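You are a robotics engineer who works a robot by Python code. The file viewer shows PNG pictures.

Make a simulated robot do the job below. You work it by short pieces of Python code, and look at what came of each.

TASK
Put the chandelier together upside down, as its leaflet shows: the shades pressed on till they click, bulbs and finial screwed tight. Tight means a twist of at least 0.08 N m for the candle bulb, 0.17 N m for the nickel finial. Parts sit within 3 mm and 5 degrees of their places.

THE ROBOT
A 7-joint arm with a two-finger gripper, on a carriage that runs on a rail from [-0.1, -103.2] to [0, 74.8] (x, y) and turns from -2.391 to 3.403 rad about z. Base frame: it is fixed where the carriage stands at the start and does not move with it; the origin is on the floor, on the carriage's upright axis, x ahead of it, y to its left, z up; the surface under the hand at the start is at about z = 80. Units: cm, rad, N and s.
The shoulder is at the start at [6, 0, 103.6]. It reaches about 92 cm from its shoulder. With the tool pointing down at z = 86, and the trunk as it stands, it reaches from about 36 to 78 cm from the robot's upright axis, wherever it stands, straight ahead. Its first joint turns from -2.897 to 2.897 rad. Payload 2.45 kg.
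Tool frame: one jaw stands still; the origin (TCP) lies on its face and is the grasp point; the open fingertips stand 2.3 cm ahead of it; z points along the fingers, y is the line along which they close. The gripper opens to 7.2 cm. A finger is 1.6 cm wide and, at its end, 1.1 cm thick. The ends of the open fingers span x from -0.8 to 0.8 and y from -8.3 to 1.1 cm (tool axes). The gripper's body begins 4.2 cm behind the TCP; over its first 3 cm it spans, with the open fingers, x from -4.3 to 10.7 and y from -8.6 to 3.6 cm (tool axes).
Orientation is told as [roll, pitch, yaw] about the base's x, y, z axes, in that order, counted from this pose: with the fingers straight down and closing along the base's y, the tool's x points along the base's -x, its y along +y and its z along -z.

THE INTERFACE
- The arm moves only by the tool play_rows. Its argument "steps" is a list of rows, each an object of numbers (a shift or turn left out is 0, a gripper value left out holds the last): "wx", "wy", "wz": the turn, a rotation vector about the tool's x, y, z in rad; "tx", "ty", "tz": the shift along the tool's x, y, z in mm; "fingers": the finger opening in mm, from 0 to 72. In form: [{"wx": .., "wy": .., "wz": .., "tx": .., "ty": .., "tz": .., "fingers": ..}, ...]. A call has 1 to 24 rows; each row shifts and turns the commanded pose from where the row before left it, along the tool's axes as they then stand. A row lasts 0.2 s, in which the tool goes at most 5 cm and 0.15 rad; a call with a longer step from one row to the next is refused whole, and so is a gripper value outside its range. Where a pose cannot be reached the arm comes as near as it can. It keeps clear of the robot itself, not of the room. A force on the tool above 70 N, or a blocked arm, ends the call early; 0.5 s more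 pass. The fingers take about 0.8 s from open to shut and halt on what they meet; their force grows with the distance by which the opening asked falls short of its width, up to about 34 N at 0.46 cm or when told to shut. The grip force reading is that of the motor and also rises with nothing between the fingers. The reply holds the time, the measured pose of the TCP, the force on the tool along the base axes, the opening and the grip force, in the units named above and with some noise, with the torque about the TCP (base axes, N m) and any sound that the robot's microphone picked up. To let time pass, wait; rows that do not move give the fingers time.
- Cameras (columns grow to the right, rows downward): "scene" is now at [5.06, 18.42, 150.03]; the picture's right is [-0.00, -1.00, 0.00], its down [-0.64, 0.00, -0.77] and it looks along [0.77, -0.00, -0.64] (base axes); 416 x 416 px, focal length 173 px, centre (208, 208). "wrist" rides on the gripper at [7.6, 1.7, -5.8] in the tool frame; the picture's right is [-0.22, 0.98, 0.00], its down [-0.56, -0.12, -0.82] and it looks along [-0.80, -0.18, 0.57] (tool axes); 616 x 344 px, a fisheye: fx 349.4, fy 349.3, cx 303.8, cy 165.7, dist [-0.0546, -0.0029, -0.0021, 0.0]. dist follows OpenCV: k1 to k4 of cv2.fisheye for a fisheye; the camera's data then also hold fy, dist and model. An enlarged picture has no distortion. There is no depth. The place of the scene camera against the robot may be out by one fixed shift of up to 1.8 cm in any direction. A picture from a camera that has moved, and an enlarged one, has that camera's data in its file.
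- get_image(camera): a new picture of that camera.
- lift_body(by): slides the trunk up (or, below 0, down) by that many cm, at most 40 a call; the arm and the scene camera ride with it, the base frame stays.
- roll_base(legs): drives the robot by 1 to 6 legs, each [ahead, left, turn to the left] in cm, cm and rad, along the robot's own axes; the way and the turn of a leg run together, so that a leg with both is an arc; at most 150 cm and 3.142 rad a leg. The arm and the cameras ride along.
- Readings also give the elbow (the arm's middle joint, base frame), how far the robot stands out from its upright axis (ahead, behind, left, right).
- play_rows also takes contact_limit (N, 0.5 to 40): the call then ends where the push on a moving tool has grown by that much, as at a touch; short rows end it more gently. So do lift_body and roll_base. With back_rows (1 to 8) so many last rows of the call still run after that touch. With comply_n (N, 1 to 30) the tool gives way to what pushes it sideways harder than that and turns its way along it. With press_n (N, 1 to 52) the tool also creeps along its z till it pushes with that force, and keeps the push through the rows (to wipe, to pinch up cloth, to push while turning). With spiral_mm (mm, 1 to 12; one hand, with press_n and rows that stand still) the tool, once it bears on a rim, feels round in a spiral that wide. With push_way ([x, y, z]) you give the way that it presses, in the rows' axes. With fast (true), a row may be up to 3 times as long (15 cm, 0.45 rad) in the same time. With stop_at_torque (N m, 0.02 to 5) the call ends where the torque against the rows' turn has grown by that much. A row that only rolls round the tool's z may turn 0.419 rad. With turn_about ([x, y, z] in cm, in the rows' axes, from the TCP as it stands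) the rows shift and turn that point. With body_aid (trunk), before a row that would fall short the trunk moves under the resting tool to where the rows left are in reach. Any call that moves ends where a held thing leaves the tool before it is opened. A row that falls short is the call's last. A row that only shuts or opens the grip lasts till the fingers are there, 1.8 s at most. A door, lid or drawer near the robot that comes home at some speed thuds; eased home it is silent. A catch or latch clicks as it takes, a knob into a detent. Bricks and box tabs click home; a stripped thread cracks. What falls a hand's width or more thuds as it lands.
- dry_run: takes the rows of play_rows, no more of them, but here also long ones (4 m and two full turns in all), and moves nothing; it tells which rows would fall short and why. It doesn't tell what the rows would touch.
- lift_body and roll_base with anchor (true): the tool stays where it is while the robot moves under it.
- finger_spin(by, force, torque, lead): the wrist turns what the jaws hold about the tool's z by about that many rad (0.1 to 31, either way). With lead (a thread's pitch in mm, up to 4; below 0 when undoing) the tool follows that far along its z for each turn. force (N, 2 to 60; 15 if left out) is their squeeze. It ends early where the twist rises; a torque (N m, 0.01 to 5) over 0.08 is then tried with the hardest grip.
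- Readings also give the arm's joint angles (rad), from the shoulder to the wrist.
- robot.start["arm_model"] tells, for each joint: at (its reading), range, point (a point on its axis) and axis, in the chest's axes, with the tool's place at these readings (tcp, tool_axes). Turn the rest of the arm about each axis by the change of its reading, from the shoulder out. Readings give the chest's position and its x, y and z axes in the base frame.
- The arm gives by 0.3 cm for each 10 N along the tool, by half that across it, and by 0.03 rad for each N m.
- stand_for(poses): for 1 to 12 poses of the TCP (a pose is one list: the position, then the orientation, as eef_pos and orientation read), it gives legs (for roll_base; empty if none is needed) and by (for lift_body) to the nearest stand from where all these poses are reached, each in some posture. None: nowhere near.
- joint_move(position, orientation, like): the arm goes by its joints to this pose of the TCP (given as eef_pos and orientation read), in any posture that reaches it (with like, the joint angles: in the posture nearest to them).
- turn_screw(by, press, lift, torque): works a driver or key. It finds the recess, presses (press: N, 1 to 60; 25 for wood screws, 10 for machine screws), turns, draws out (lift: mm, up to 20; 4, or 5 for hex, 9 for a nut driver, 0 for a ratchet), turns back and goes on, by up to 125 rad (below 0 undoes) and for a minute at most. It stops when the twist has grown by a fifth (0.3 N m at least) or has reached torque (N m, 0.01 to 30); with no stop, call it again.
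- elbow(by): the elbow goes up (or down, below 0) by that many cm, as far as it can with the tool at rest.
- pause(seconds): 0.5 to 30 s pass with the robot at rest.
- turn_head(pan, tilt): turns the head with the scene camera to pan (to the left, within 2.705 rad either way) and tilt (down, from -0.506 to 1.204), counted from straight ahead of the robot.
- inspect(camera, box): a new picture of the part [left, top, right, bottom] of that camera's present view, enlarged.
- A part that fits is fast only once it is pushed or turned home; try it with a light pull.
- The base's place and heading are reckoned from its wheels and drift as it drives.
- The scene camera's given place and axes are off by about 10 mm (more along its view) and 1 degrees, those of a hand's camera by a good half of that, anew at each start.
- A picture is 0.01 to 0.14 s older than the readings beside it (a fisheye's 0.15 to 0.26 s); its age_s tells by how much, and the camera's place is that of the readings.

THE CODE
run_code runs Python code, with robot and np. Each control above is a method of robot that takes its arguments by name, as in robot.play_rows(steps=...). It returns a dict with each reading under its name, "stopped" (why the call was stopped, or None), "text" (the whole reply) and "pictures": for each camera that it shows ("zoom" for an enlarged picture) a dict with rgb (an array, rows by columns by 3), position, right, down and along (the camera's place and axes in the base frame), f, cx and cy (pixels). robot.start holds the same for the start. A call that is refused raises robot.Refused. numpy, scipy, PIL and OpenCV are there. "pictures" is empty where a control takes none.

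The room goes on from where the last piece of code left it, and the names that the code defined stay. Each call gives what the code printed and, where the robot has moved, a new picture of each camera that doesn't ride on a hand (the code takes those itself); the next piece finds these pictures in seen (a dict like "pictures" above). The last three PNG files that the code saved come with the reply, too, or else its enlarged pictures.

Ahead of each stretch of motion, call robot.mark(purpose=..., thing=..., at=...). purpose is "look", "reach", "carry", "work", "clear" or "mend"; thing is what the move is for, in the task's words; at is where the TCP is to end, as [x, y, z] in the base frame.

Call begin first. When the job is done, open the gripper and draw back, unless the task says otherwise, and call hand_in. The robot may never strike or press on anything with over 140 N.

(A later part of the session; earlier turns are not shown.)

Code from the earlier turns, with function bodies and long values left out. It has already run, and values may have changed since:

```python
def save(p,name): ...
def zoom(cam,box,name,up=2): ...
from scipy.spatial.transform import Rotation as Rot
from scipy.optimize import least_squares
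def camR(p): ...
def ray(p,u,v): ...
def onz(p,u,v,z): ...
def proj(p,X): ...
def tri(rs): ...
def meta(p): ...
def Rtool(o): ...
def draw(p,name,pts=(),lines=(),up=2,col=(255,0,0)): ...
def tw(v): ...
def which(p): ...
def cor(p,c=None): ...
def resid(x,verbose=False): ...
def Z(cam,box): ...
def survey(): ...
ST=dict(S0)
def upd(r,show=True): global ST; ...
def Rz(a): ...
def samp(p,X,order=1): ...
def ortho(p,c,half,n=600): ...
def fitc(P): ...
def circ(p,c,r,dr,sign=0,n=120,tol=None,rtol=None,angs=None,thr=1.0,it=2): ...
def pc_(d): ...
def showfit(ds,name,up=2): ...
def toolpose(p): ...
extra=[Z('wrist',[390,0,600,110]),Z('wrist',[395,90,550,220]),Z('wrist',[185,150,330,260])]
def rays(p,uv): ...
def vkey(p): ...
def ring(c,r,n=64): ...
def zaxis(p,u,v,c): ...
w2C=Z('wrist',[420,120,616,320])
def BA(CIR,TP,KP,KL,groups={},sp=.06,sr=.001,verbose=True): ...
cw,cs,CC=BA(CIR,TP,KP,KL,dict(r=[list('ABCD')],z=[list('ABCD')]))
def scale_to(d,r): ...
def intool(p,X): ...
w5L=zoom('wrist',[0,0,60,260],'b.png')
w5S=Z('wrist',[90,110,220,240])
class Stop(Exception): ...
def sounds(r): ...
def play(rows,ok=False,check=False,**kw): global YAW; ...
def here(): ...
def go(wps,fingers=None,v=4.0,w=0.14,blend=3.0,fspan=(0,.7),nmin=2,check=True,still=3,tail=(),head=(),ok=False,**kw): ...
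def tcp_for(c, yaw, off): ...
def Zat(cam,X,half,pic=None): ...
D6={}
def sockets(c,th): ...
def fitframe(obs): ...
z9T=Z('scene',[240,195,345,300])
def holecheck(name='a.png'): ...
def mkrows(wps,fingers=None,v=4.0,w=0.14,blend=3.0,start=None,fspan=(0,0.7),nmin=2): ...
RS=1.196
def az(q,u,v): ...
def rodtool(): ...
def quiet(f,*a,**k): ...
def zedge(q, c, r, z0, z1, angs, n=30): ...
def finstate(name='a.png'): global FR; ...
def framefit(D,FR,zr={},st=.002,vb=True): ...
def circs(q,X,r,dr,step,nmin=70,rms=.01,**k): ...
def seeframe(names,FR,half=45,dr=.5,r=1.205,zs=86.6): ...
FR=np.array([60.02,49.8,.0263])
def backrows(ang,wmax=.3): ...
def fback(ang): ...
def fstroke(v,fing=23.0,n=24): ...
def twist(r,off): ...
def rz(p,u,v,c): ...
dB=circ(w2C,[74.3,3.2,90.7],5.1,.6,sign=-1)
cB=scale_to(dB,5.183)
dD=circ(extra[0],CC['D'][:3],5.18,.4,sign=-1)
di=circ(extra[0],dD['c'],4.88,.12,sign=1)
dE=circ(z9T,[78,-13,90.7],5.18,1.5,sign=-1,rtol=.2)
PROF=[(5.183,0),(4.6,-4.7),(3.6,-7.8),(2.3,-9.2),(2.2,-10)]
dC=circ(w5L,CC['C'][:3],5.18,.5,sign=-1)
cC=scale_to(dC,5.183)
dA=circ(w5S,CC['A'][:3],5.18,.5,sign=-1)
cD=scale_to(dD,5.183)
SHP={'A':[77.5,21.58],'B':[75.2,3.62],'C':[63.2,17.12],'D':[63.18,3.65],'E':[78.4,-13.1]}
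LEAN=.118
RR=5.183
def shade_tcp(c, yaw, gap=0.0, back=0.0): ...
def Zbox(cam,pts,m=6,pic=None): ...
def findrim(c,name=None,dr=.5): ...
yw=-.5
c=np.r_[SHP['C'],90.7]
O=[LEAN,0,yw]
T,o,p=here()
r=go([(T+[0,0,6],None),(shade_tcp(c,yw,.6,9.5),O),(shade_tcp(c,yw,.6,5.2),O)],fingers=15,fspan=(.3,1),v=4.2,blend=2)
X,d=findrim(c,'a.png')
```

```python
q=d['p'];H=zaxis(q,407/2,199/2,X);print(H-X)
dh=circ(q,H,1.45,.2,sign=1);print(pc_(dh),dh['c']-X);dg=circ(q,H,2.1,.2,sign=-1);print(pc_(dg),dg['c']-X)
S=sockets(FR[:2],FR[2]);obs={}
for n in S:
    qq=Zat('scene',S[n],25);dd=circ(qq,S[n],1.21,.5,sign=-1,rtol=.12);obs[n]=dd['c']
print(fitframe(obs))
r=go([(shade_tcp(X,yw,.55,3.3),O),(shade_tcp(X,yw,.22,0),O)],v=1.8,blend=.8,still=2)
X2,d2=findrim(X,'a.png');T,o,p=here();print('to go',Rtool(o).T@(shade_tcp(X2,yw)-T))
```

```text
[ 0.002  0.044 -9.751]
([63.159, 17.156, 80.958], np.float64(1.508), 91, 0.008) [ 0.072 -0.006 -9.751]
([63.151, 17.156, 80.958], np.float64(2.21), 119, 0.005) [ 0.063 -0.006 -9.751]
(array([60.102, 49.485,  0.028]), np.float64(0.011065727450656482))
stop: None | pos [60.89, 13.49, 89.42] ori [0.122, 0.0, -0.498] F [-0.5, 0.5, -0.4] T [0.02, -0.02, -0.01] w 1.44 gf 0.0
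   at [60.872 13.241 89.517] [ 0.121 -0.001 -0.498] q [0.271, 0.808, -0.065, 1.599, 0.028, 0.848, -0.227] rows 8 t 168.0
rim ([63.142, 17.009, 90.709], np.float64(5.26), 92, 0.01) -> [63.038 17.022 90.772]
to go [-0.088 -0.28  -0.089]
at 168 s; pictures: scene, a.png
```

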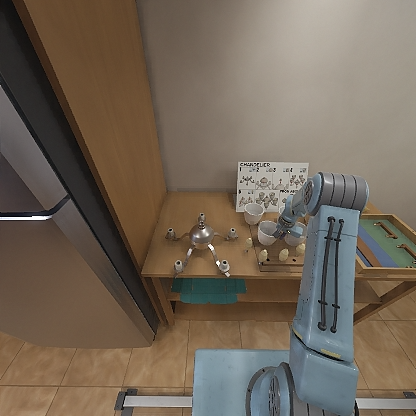

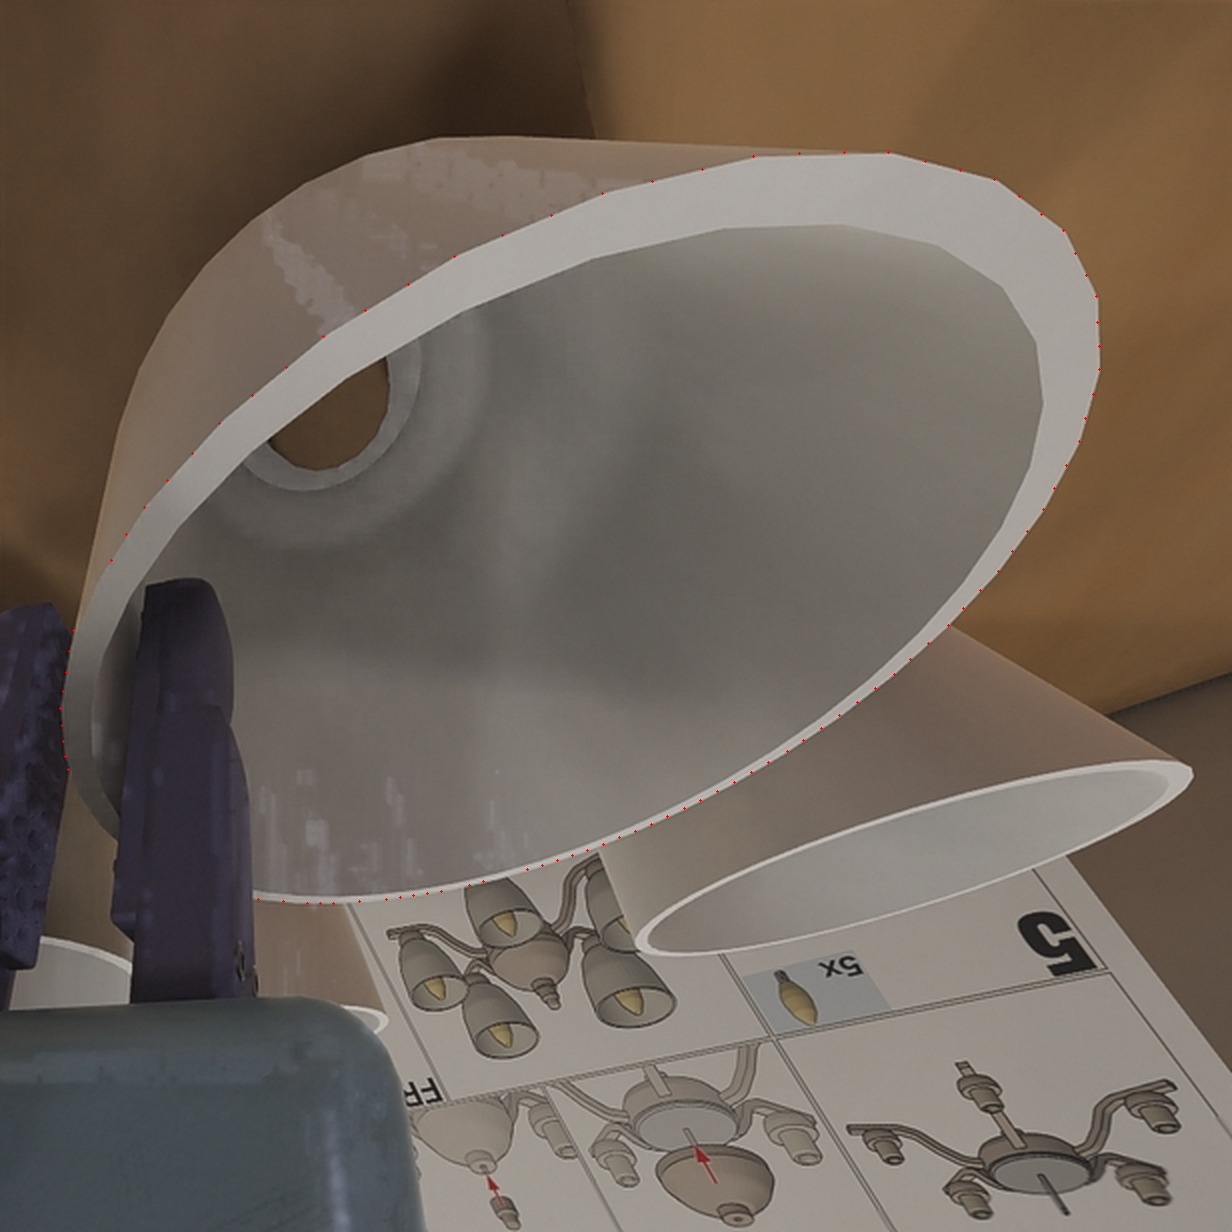

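```python
def shadepose(c0,name=None,floor=True,vb=True):
    # rim centre and axis from the rim and the floor ring
    q=Zbox('wrist',ring(c0,5.6));do=circs(q,c0,RR,.5,.6,nmin=60,rms=.03,sign=-1,rtol=.35,thr=2.,tol=.04);X=scale_to(do,RR)
    obs=[(do,0,RR)]
    if floor:
        dg=circs(q,X+[0,0,-9.58],2.19,.3,.3,nmin=45,rms=.02,sign=-1,rtol=.06,thr=.5)
        if dg is not None and dg['n']>30: obs.append((dg,-9.58,2.19))
    def res(x):
        R=Rot.from_euler('xyz',[x[3],x[4],0]).as_matrix();r=[]
        for d,z,rad in obs:
            o,Dd=rays(cor(d['p']),d['uv']);o=R.T@(o-x[:3]);Dd=Dd@R;P=o+Dd*((z-o[2])/Dd[:,2])[:,None];r+=list(np.linalg.norm(P[:,:2],axis=1)-rad)
        return np.array(r)
    s=least_squares(res,[*X,0,0],loss='soft_l1',f_scale=.02);ax=Rot.from_euler('xyz',[s.x[3],s.x[4],0]).as_matrix()[:,2]
    if vb: print('shade rim',s.x[:3],'axis',ax,'n',[o[0]['n'] for o in obs],'rms',s.fun.std().round(3),'| tool: rim',intool(q,s.x[:3]),'foot',intool(q,s.x[:3]-10*ax))
    if name: showfit([o[0] for o in obs],name)
    return s.x[:3],ax,q
play([dict(tx=-.8,ty=-2.4,fingers=8),dict(fingers=0),{}])
robot.mark(purpose='carry',thing='shade',at=shade_tcp(np.r_[S['L'][:2],93.3],yw).tolist())
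T,o,p=here();r=go([(T+[0,0,.8],None)],v=.5,still=2)
c,ax,q=shadepose(X2+[0,0,.8],'a.png')
```

```text
stop: None | pos [60.77, 13.16, 89.3] ori [0.119, 0.0, -0.507] F [-0.2, 0.0, 0.6] T [-0.05, 0.03, -0.02] w 0.21 gf 30.3
stop: None | pos [60.86, 13.02, 90.17] ori [0.119, 0.0, -0.507] F [-0.4, -0.4, -0.9] T [-0.07, 0.04, 0.0] w 0.21 gf 30.6
   at [60.964 12.99  90.303] [ 0.119 -0.    -0.507] q [0.271, 0.796, -0.072, 1.593, 0.019, 0.869, -0.223] rows 7 t 170.4
shade rim [63.091 17.033 91.6  ] axis [-0.005 -0.004  1.   ] n [101, 66] rms 0.014 | tool: rim [ 0.102  4.689 -0.747] foot [0.081 3.564 9.19 ]
at 170 s; pictures: scene, a.png
```

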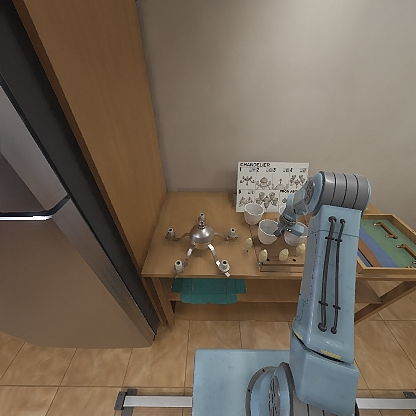

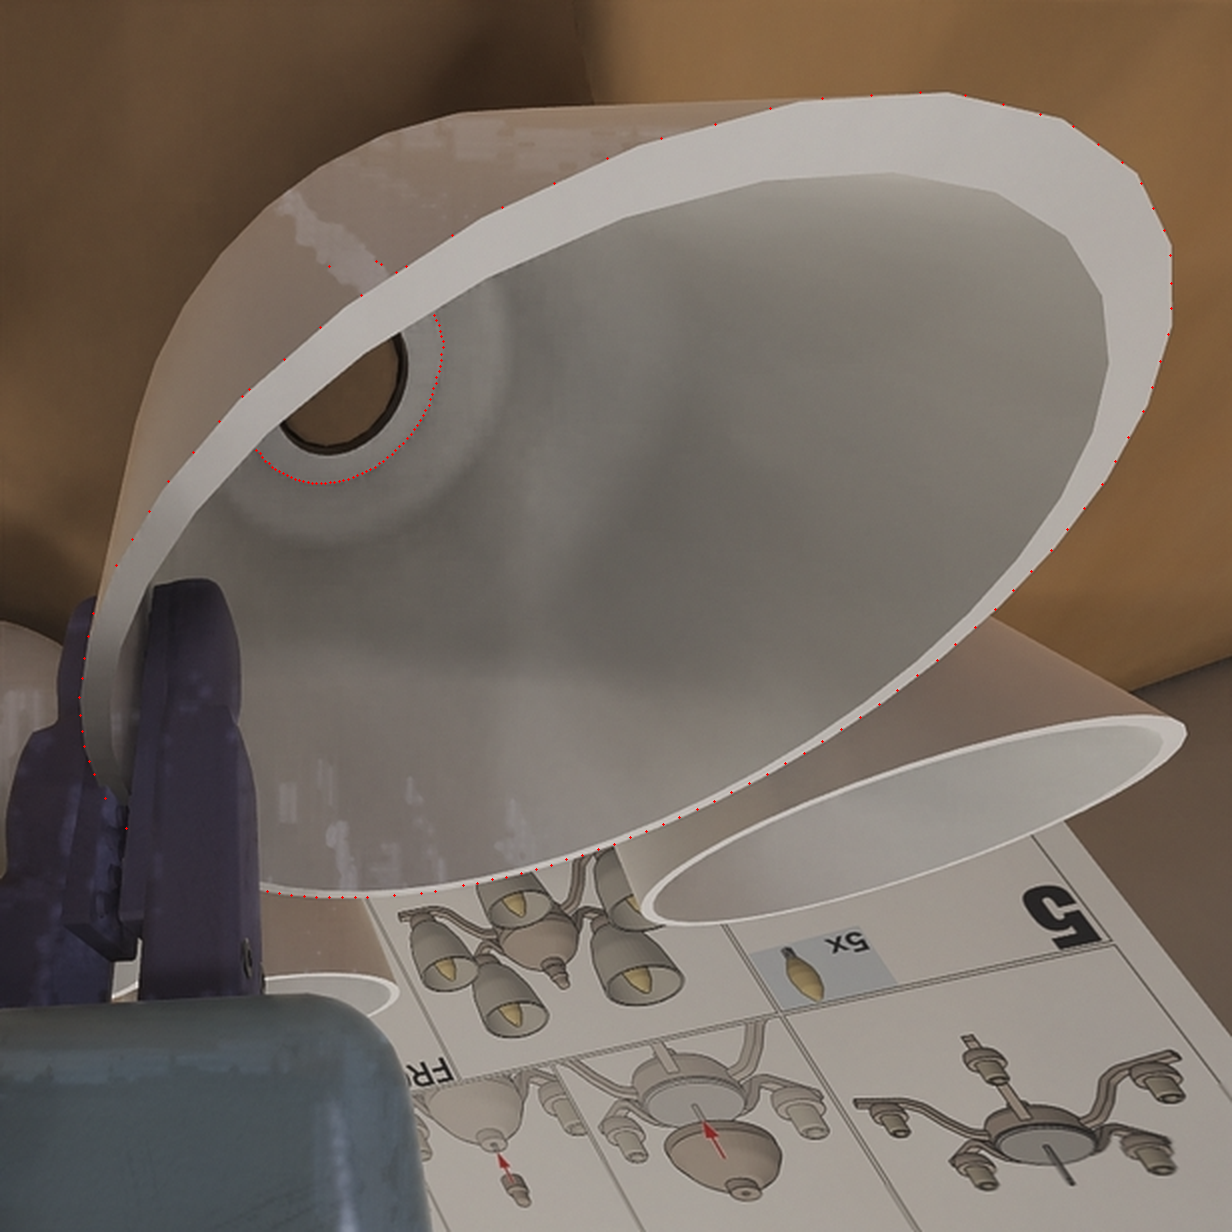

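```python
FOOT=intool(q,c-10*ax);RIM=intool(q,c)
def foot_tcp(X,O): return np.array(X,float)-Rtool(O)@FOOT
FR=np.array([60.05,49.55,.027]);S=sockets(FR[:2],FR[2]);sl=S['L']
RAMP=3
r=go([(foot_tcp([63.1,17.0,92.5],O),O),(foot_tcp([64.3,40,100.2],O),O),(foot_tcp([64.6,56,100.2],O),O),(foot_tcp([sl[0],sl[1],94],O),O),(foot_tcp(sl+[0,0,1.1],O),O)],v=4.0,blend=2.5,still=2)
T,o,p=here();c,ax,q=shadepose(T+Rtool(o)@RIM,'a.png')
D=seeframe(['F','R','NL','NR'],FR);draw(p,'b.png');zz=zoom('scene',[140,190,210,260],'c.png',3)
```

```text
stop: None | pos [62.27, 61.57, 96.3] ori [0.116, 0.002, -0.496] F [1.3, -0.2, -1.5] T [-0.13, 0.03, -0.02] w 0.21 gf 30.9
   at [62.254 61.524 96.168] [ 0.116 -0.001 -0.499] q [-0.546, 0.862, -0.068, 1.234, -0.162, 1.115, 0.623] rows 22 t 174.9
shade rim [64.351 65.583 97.457] axis [-0.003 -0.001  1.   ] n [93, 31] rms 0.024 | tool: rim [ 0.1    4.686 -0.75 ] foot [0.083 3.553 9.187]
F (285, 200) ([77.579, 50.884, 86.6], np.float64(0.534), 5, 0.006)
R (96, 225) ([65.887, 35.754, 86.6], np.float64(1.25), 20, 0.014)
at 175 s; pictures: scene, a.png, b.png, c.png
```

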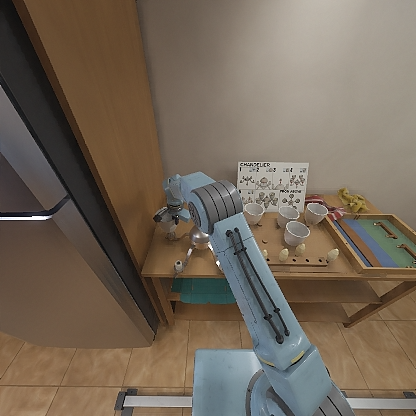

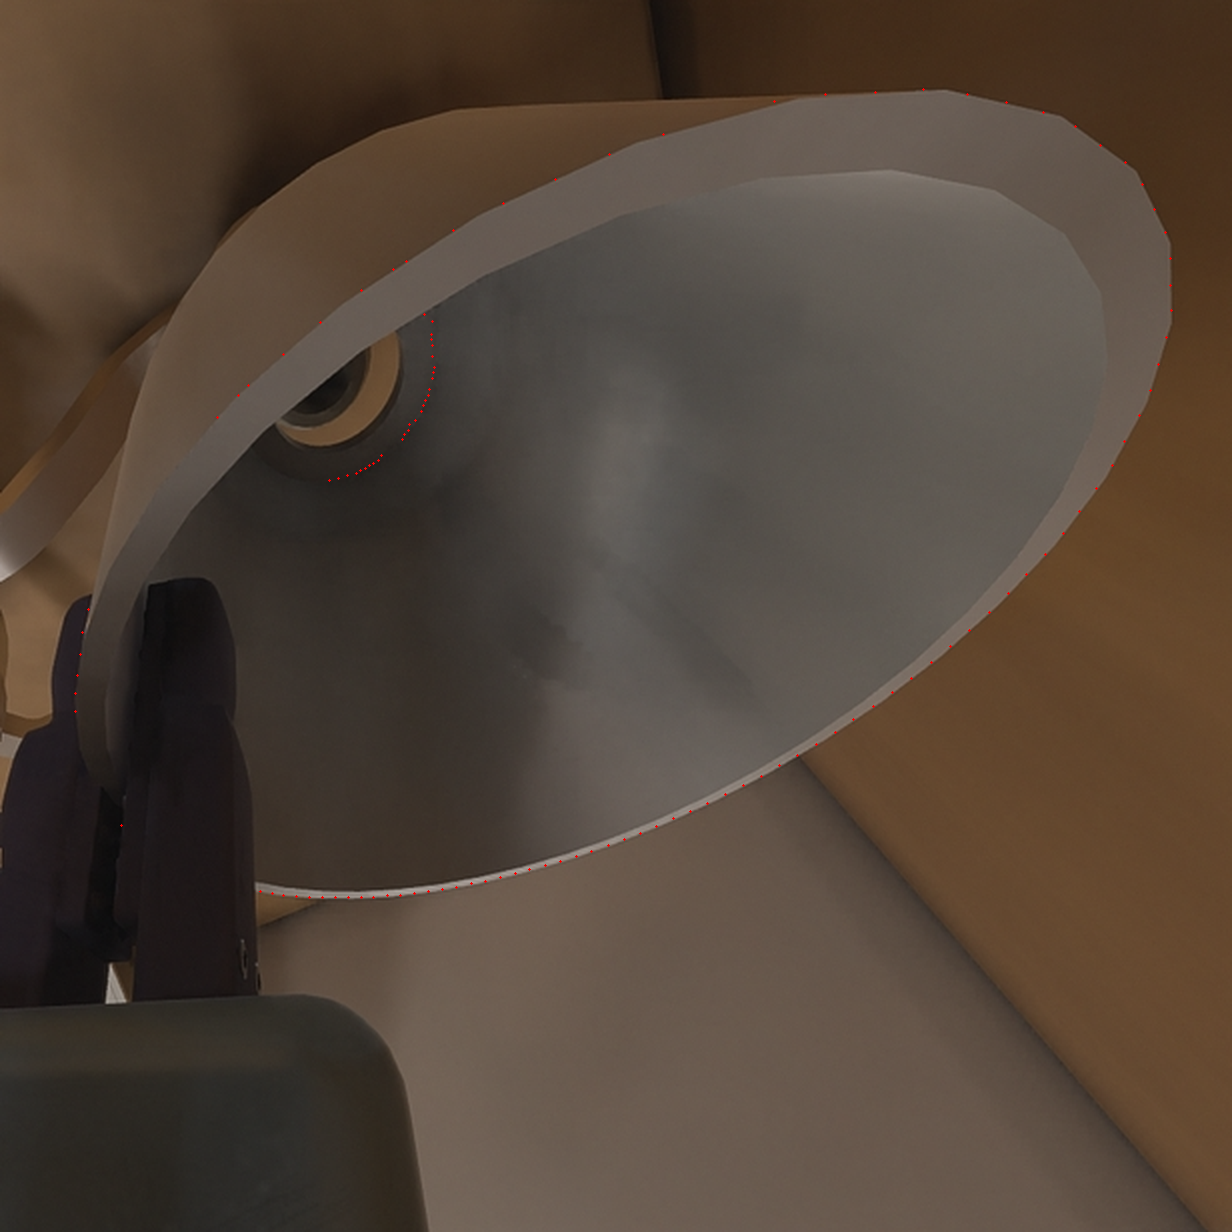

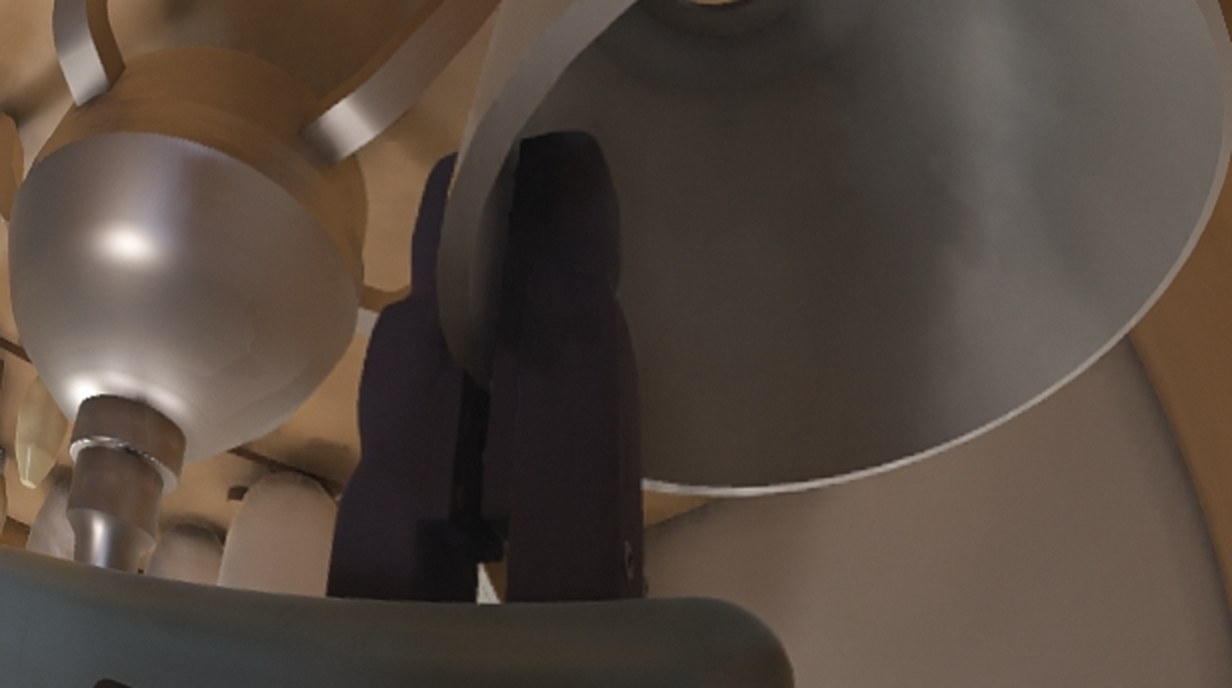

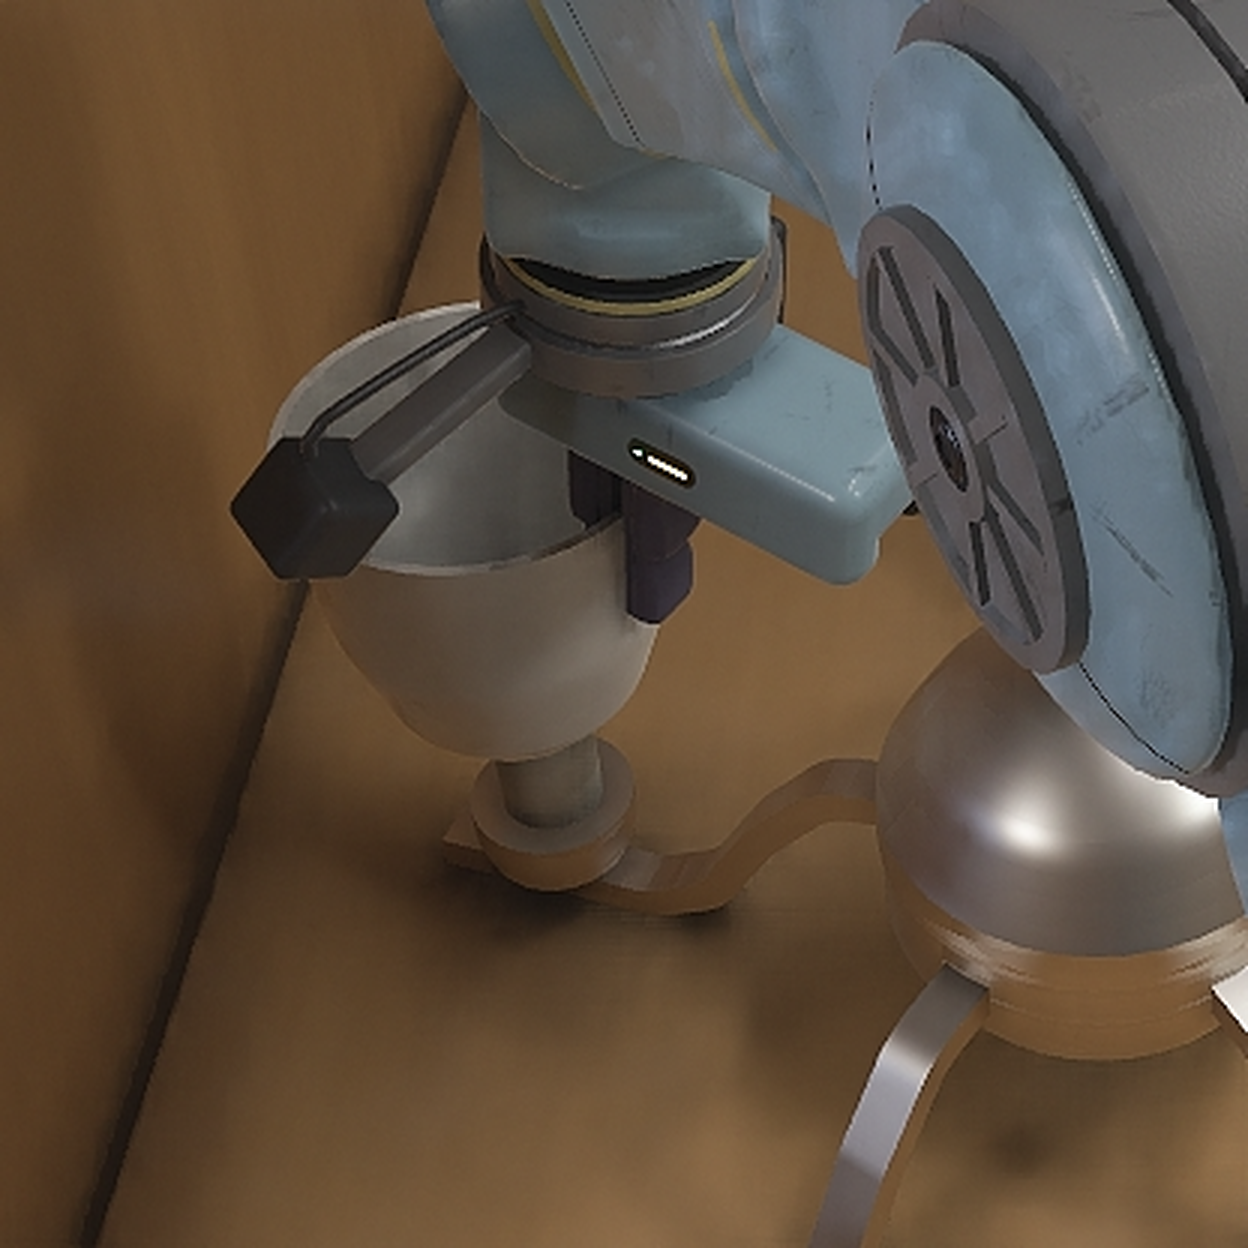

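```python
def sock_through(sl,name='a.png',zs=86.6):
    T,o,p=here();q=Z('wrist',[295,0,425,12]);X=np.array([sl[0],sl[1],zs]);cp=cor(q)['position'];a0=np.degrees(np.arctan2(*(X-cp)[1::-1]))
    d=circs(q,X,.92,.3,.3,nmin=80,sign=1,rtol=.04,angs=(a0-85,a0+85),thr=1.5)
    foot=T+Rtool(o)@FOOT;print('socket',pc_(d),'foot',foot,'delta',d['c']-foot);showfit([d],name);return d['c']-foot,d
dl,d=sock_through(sl)
print(pc_(circ(D6['F']['p'],D6['F']['c'],.93,.08,sign=1)),D6['F']['r'])
```

```text
socket ([64.47, 65.308, 86.6], np.float64(0.896), 78, 0.003) foot [64.391 65.604 87.454] delta [ 0.079 -0.297 -0.854]
([88.2, 53.463, 86.6], np.float64(0.904), 98, 0.004) 1.2138257477653442
at 175 s; pictures: a.png
```

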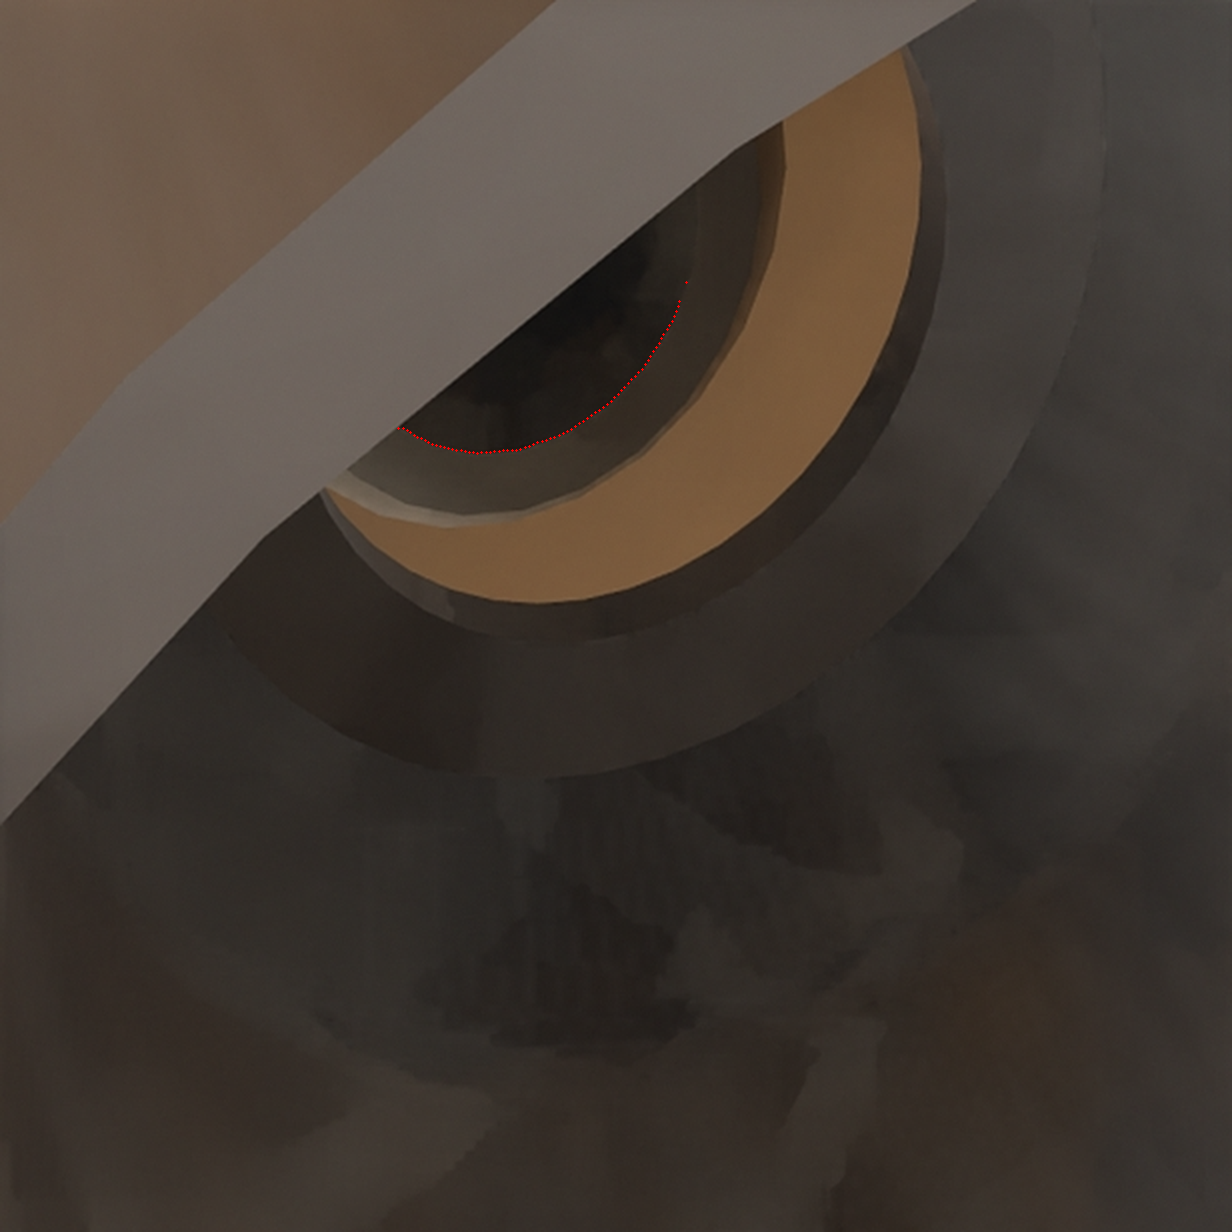

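```python
def brow(d,**k):
    v=Rtool(ST['orientation']).T@np.array(d,float)*10;return dict(tx=float(v[0]),ty=float(v[1]),tz=float(v[2]),**k)
def lower_shade(dl):
    rows=[brow([dl[0]*.6,dl[1]*.6,-.1]),brow([dl[0]*.4,dl[1]*.4,-.3]),brow([0,0,-.3]),brow([0,0,-.3])]+[brow([0,0,-.45])]*5+[brow([0,0,-.2])]*8
    return play(rows,ok=True,contact_limit=6)
r=lower_shade(dl)
T,o,p=here();c,ax,q=shadepose(T+Rtool(o)@RIM,'a.png',floor=False);q=zoom('wrist',[295,0,425,70],'b.png');zz=zoom('scene',[140,190,210,260],'c.png',3)
```

```text
stop: stopped in row 16: the force on the tool changed by as much as was asked; the commanded pose now lies on the row's line, as far along as the tool got | pos [62.46, 61.33, 92.11] ori [0.116, 0.001, -0.495] F [1.6, 5.0, -0.6] T [-0.14, 0.05, 0.03] w 0.21 gf 31.2
   >> heard: snap
shade rim [64.41  65.373 93.428] axis [-0.001  0.001  1.   ] n [96] rms 0.013 | tool: rim [ 0.103  4.696 -0.738] foot [0.073 3.557 9.196]
at 179 s; pictures: scene, a.png, b.png, c.png
```

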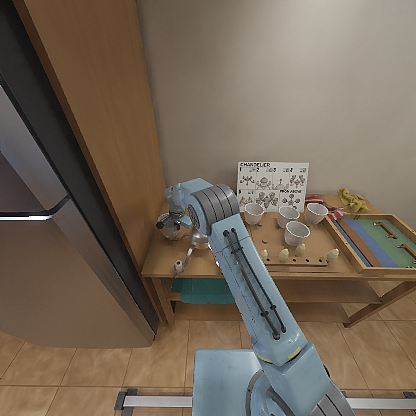

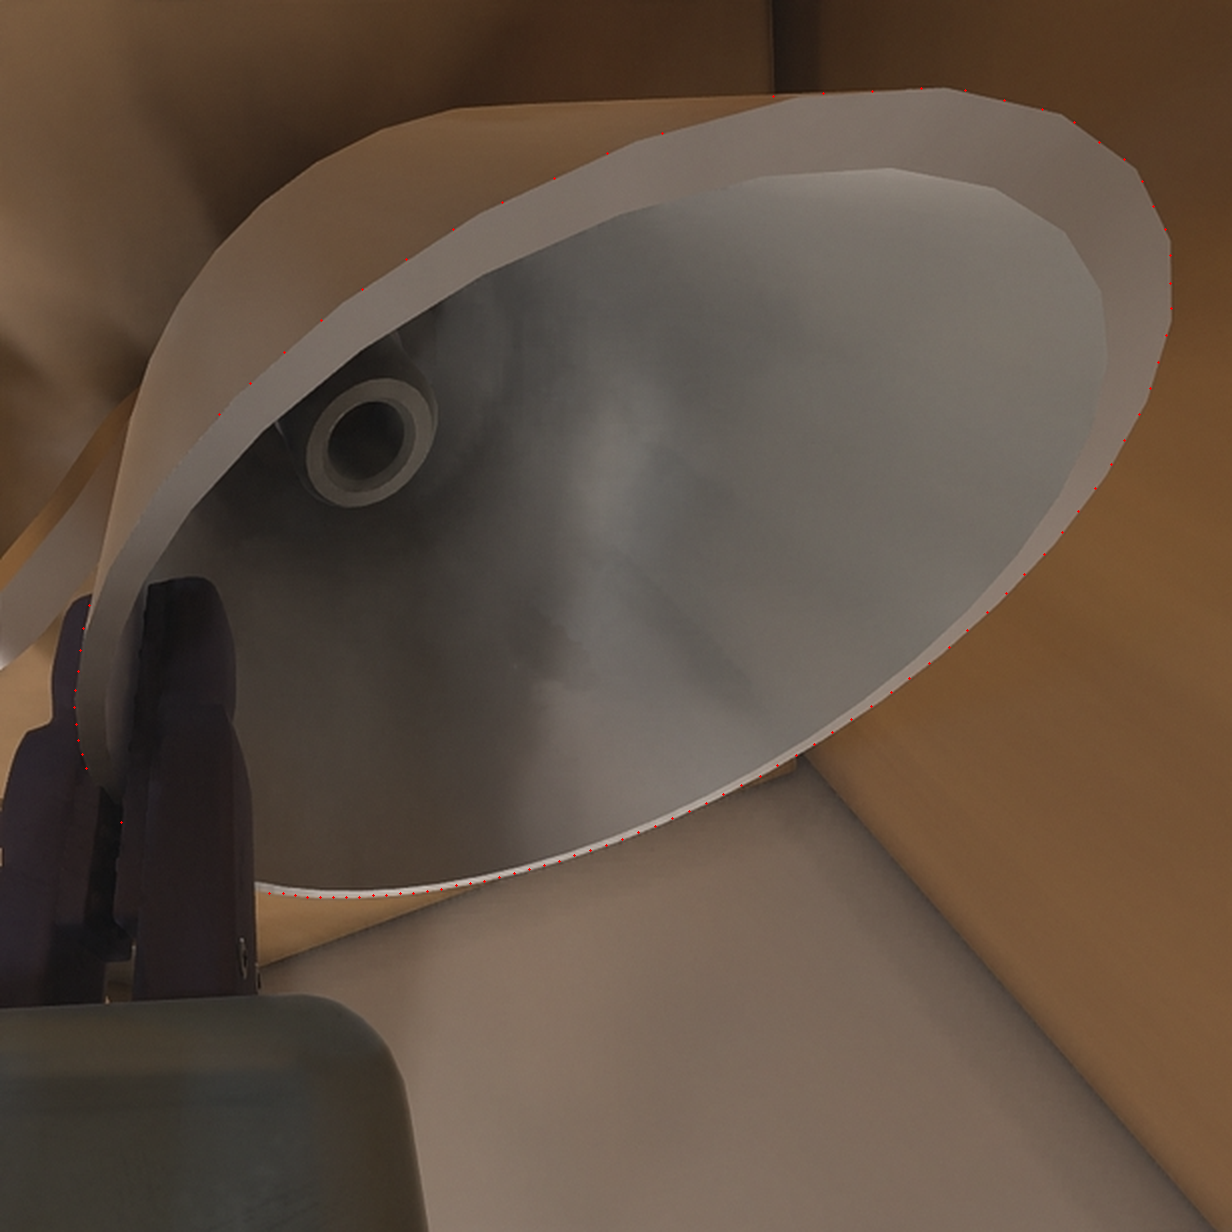

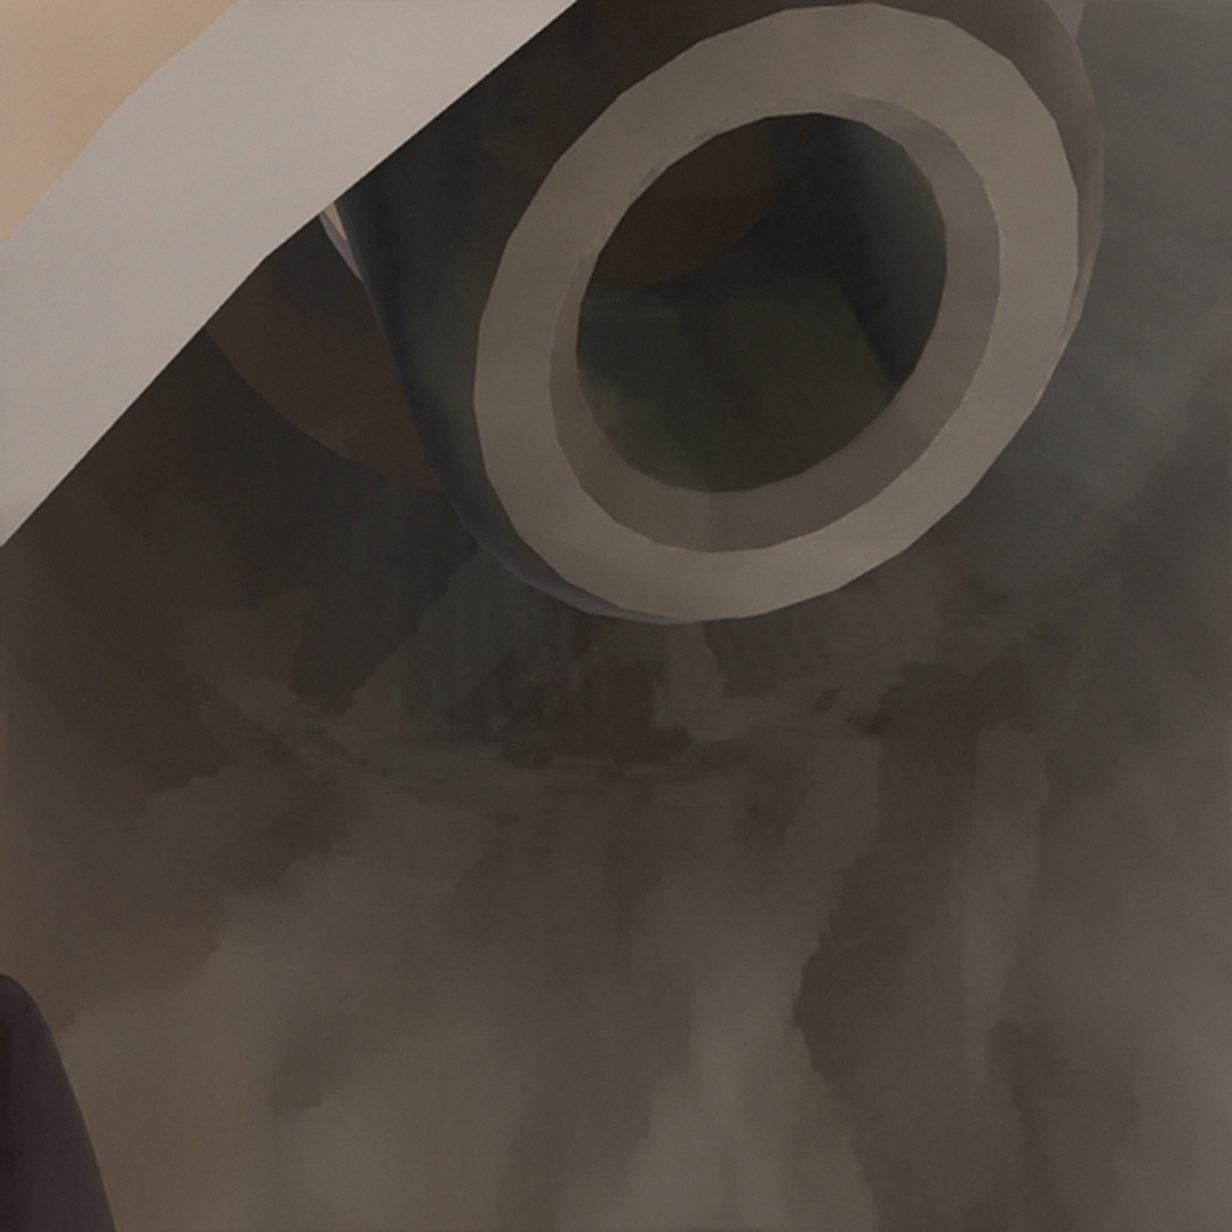

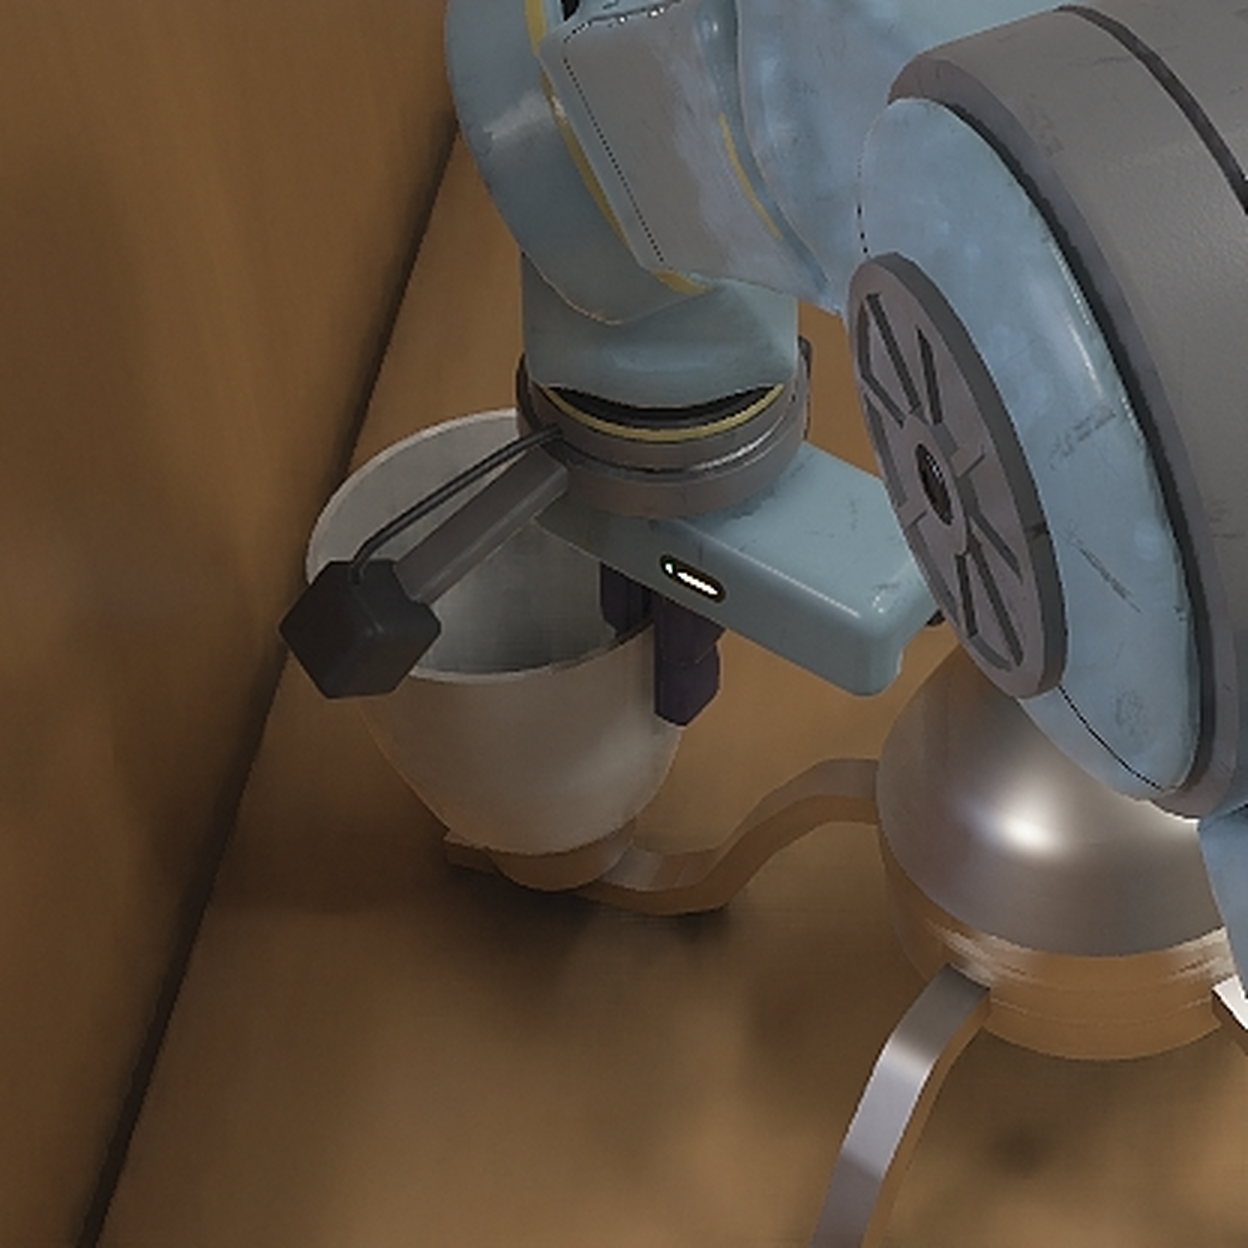

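```python
def seatcheck():
    T,o,p=here();c,ax,q=shadepose(T+Rtool(o)@RIM,floor=False,vb=False);q=Z('wrist',[295,0,435,50])
    d=circs(q,c-[0,0,6.8],RS,.3,.4,sign=-1,rtol=.06);X=scale_to(d,RS);print('rim - socket top',c-X,'socket',X,d['n']);return X
X=seatcheck()
robot.mark(purpose='work',thing='shade',at=list(ST['eef_pos']))
r=play([brow([.02,.06,.2]),{},{}]);X=seatcheck()
```

```text
rim - socket top [-0.011  0.004  6.827] socket [64.421 65.37  86.6  ] 110
stop: None | pos [62.46, 61.33, 92.11] ori [0.116, 0.001, -0.495] F [1.2, 4.4, -4.9] T [-0.08, 0.19, 0.07] w 0.21 gf 31.0
rim - socket top [-0.012  0.004  6.83 ] socket [64.42  65.374 86.6  ] 111
at 179 s; pictures: scene, 468_zoom.png, 472_zoom.png, 473_zoom.png
```

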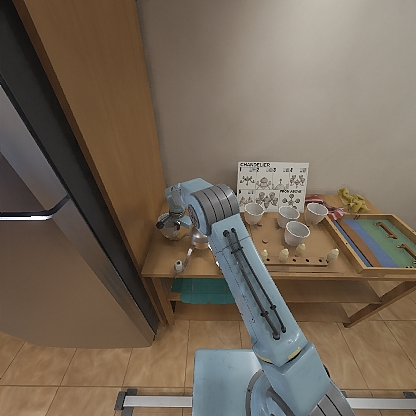

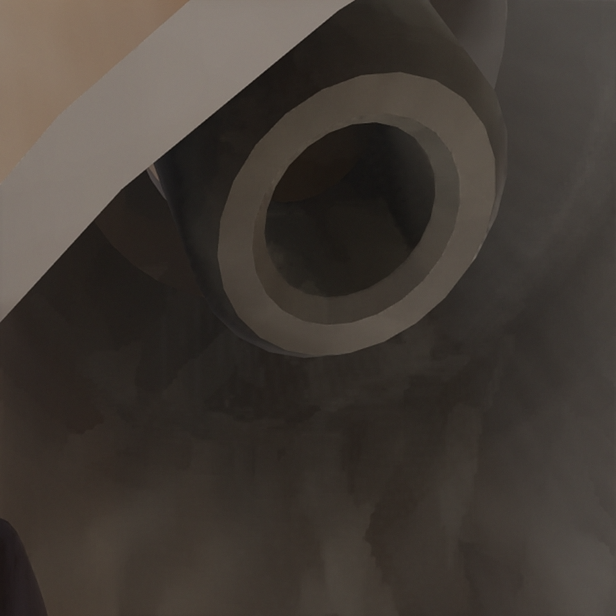

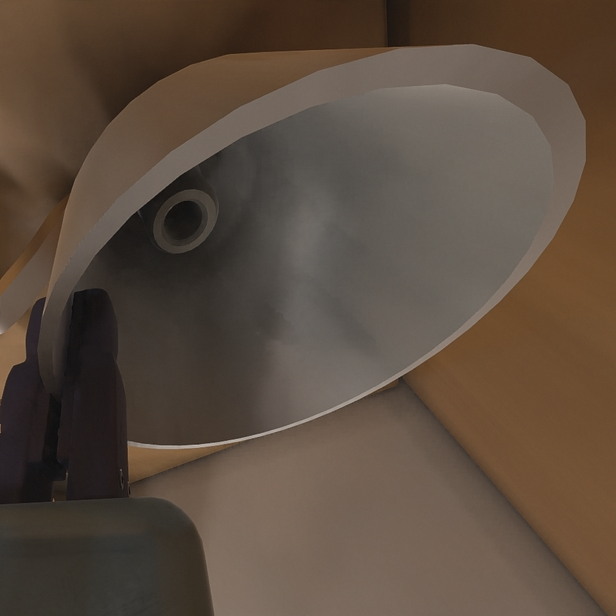

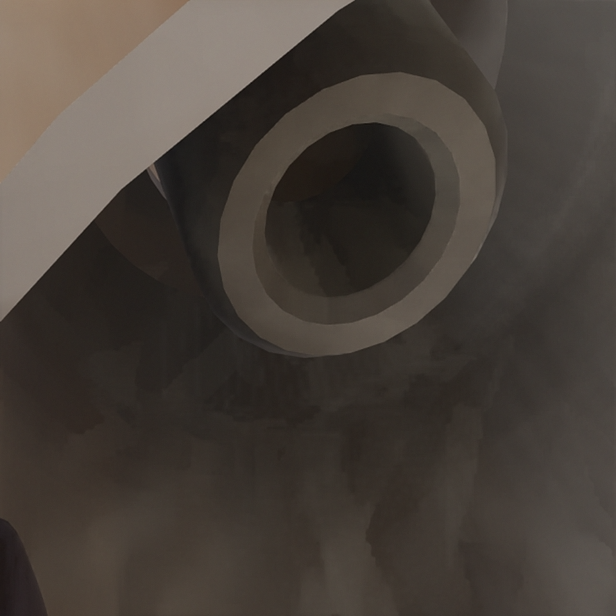

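```python
def release_shade():
    T,o,p=here();R=Rtool(o);robot.mark(purpose='clear',thing='shade',at=(T+R@[0,.5,-6]).tolist())
    play([dict(fingers=15,ty=1),dict(ty=3.5,tz=-2)]);T,o,p=here();return T+Rtool(o)@[0,0,-6]
def pick_shade(n,yw,via,v=4.4):
    global FOOT,RIM,O
    c=np.r_[SHP[n],90.7];O=[LEAN,0,yw]
    robot.mark(purpose='reach',thing='shade',at=shade_tcp(c,yw).tolist())
    go(via+[(shade_tcp(c,yw,.6,9.5),O),(shade_tcp(c,yw,.6,5.2),O)],v=v,blend=2,still=2)
    X,d=findrim(c,'a.png');assert np.linalg.norm(X-c)<1.2 and d['n']>50
    go([(shade_tcp(X,yw,.55,3.3),O),(shade_tcp(X,yw,.22,0),O)],v=1.8,blend=.8,still=2)
    X2,d2=findrim(X);T,o,p=here();e=Rtool(o).T@(shade_tcp(X2,yw)-T);print('to go',e);assert np.abs(e).max()<.7
    r=play([dict(tx=e[0]*10,ty=e[1]*10+.3,fingers=8),dict(fingers=0),{}]);assert .1<r['grip_width']<.5
    c,ax,q=shadepose(X2,'b.png');FOOT=intool(q,c-10*ax);RIM=intool(q,c);return c-10*ax
up=release_shade()
f0=pick_shade('D',-.5,[(up,None),([62.3,58,104],None),([62,40,104],None)])
```

```text
stop: None | pos [62.65, 61.59, 92.7] ori [0.116, 0.001, -0.495] F [-1.3, 0.2, -0.1] T [0.01, -0.03, -0.01] w 1.47 gf 0.1
stop: None | pos [61.12, -0.12, 94.45] ori [0.115, 0.003, -0.495] F [-1.4, -0.5, 0.4] T [0.0, 0.0, 0.04] w 1.47 gf 0.0
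   at [61.215 -0.214 94.547] [ 0.116 -0.    -0.494] q [0.482, 0.859, -0.065, 1.299, -0.122, 1.171, -0.459] rows 22 t 184.8
rim ([63.115, 3.609, 90.7], np.float64(5.201), 70, 0.008) -> [63.091  3.612 90.732]
stop: None | pos [60.88, -0.22, 89.55] ori [0.114, 0.002, -0.505] F [0.5, 0.2, -0.1] T [0.0, 0.02, -0.03] w 1.47 gf 0.2
   at [60.839 -0.313 89.617] [ 0.115  0.001 -0.506] q [0.49, 0.918, -0.058, 1.339, -0.073, 1.051, -0.435] rows 8 t 186.5
rim ([63.036, 3.603, 90.732], np.float64(5.162), 93, 0.012) -> [63.065  3.6   90.714]
to go [-0.078 -0.154  0.086]
stop: None | pos [60.82, -0.41, 89.63] ori [0.122, 0.006, -0.503] F [-0.5, -0.5, 1.3] T [0.0, 0.01, 0.04] w 0.26 gf 30.5
shade rim [63.054  3.572 90.757] axis [-0.005 -0.006  1.   ] n [98, 66] rms 0.009 | tool: rim [ 0.096  4.683 -0.536] foot [0.043 3.561 9.401]
at 187 s; pictures: scene, a.png, b.png
```

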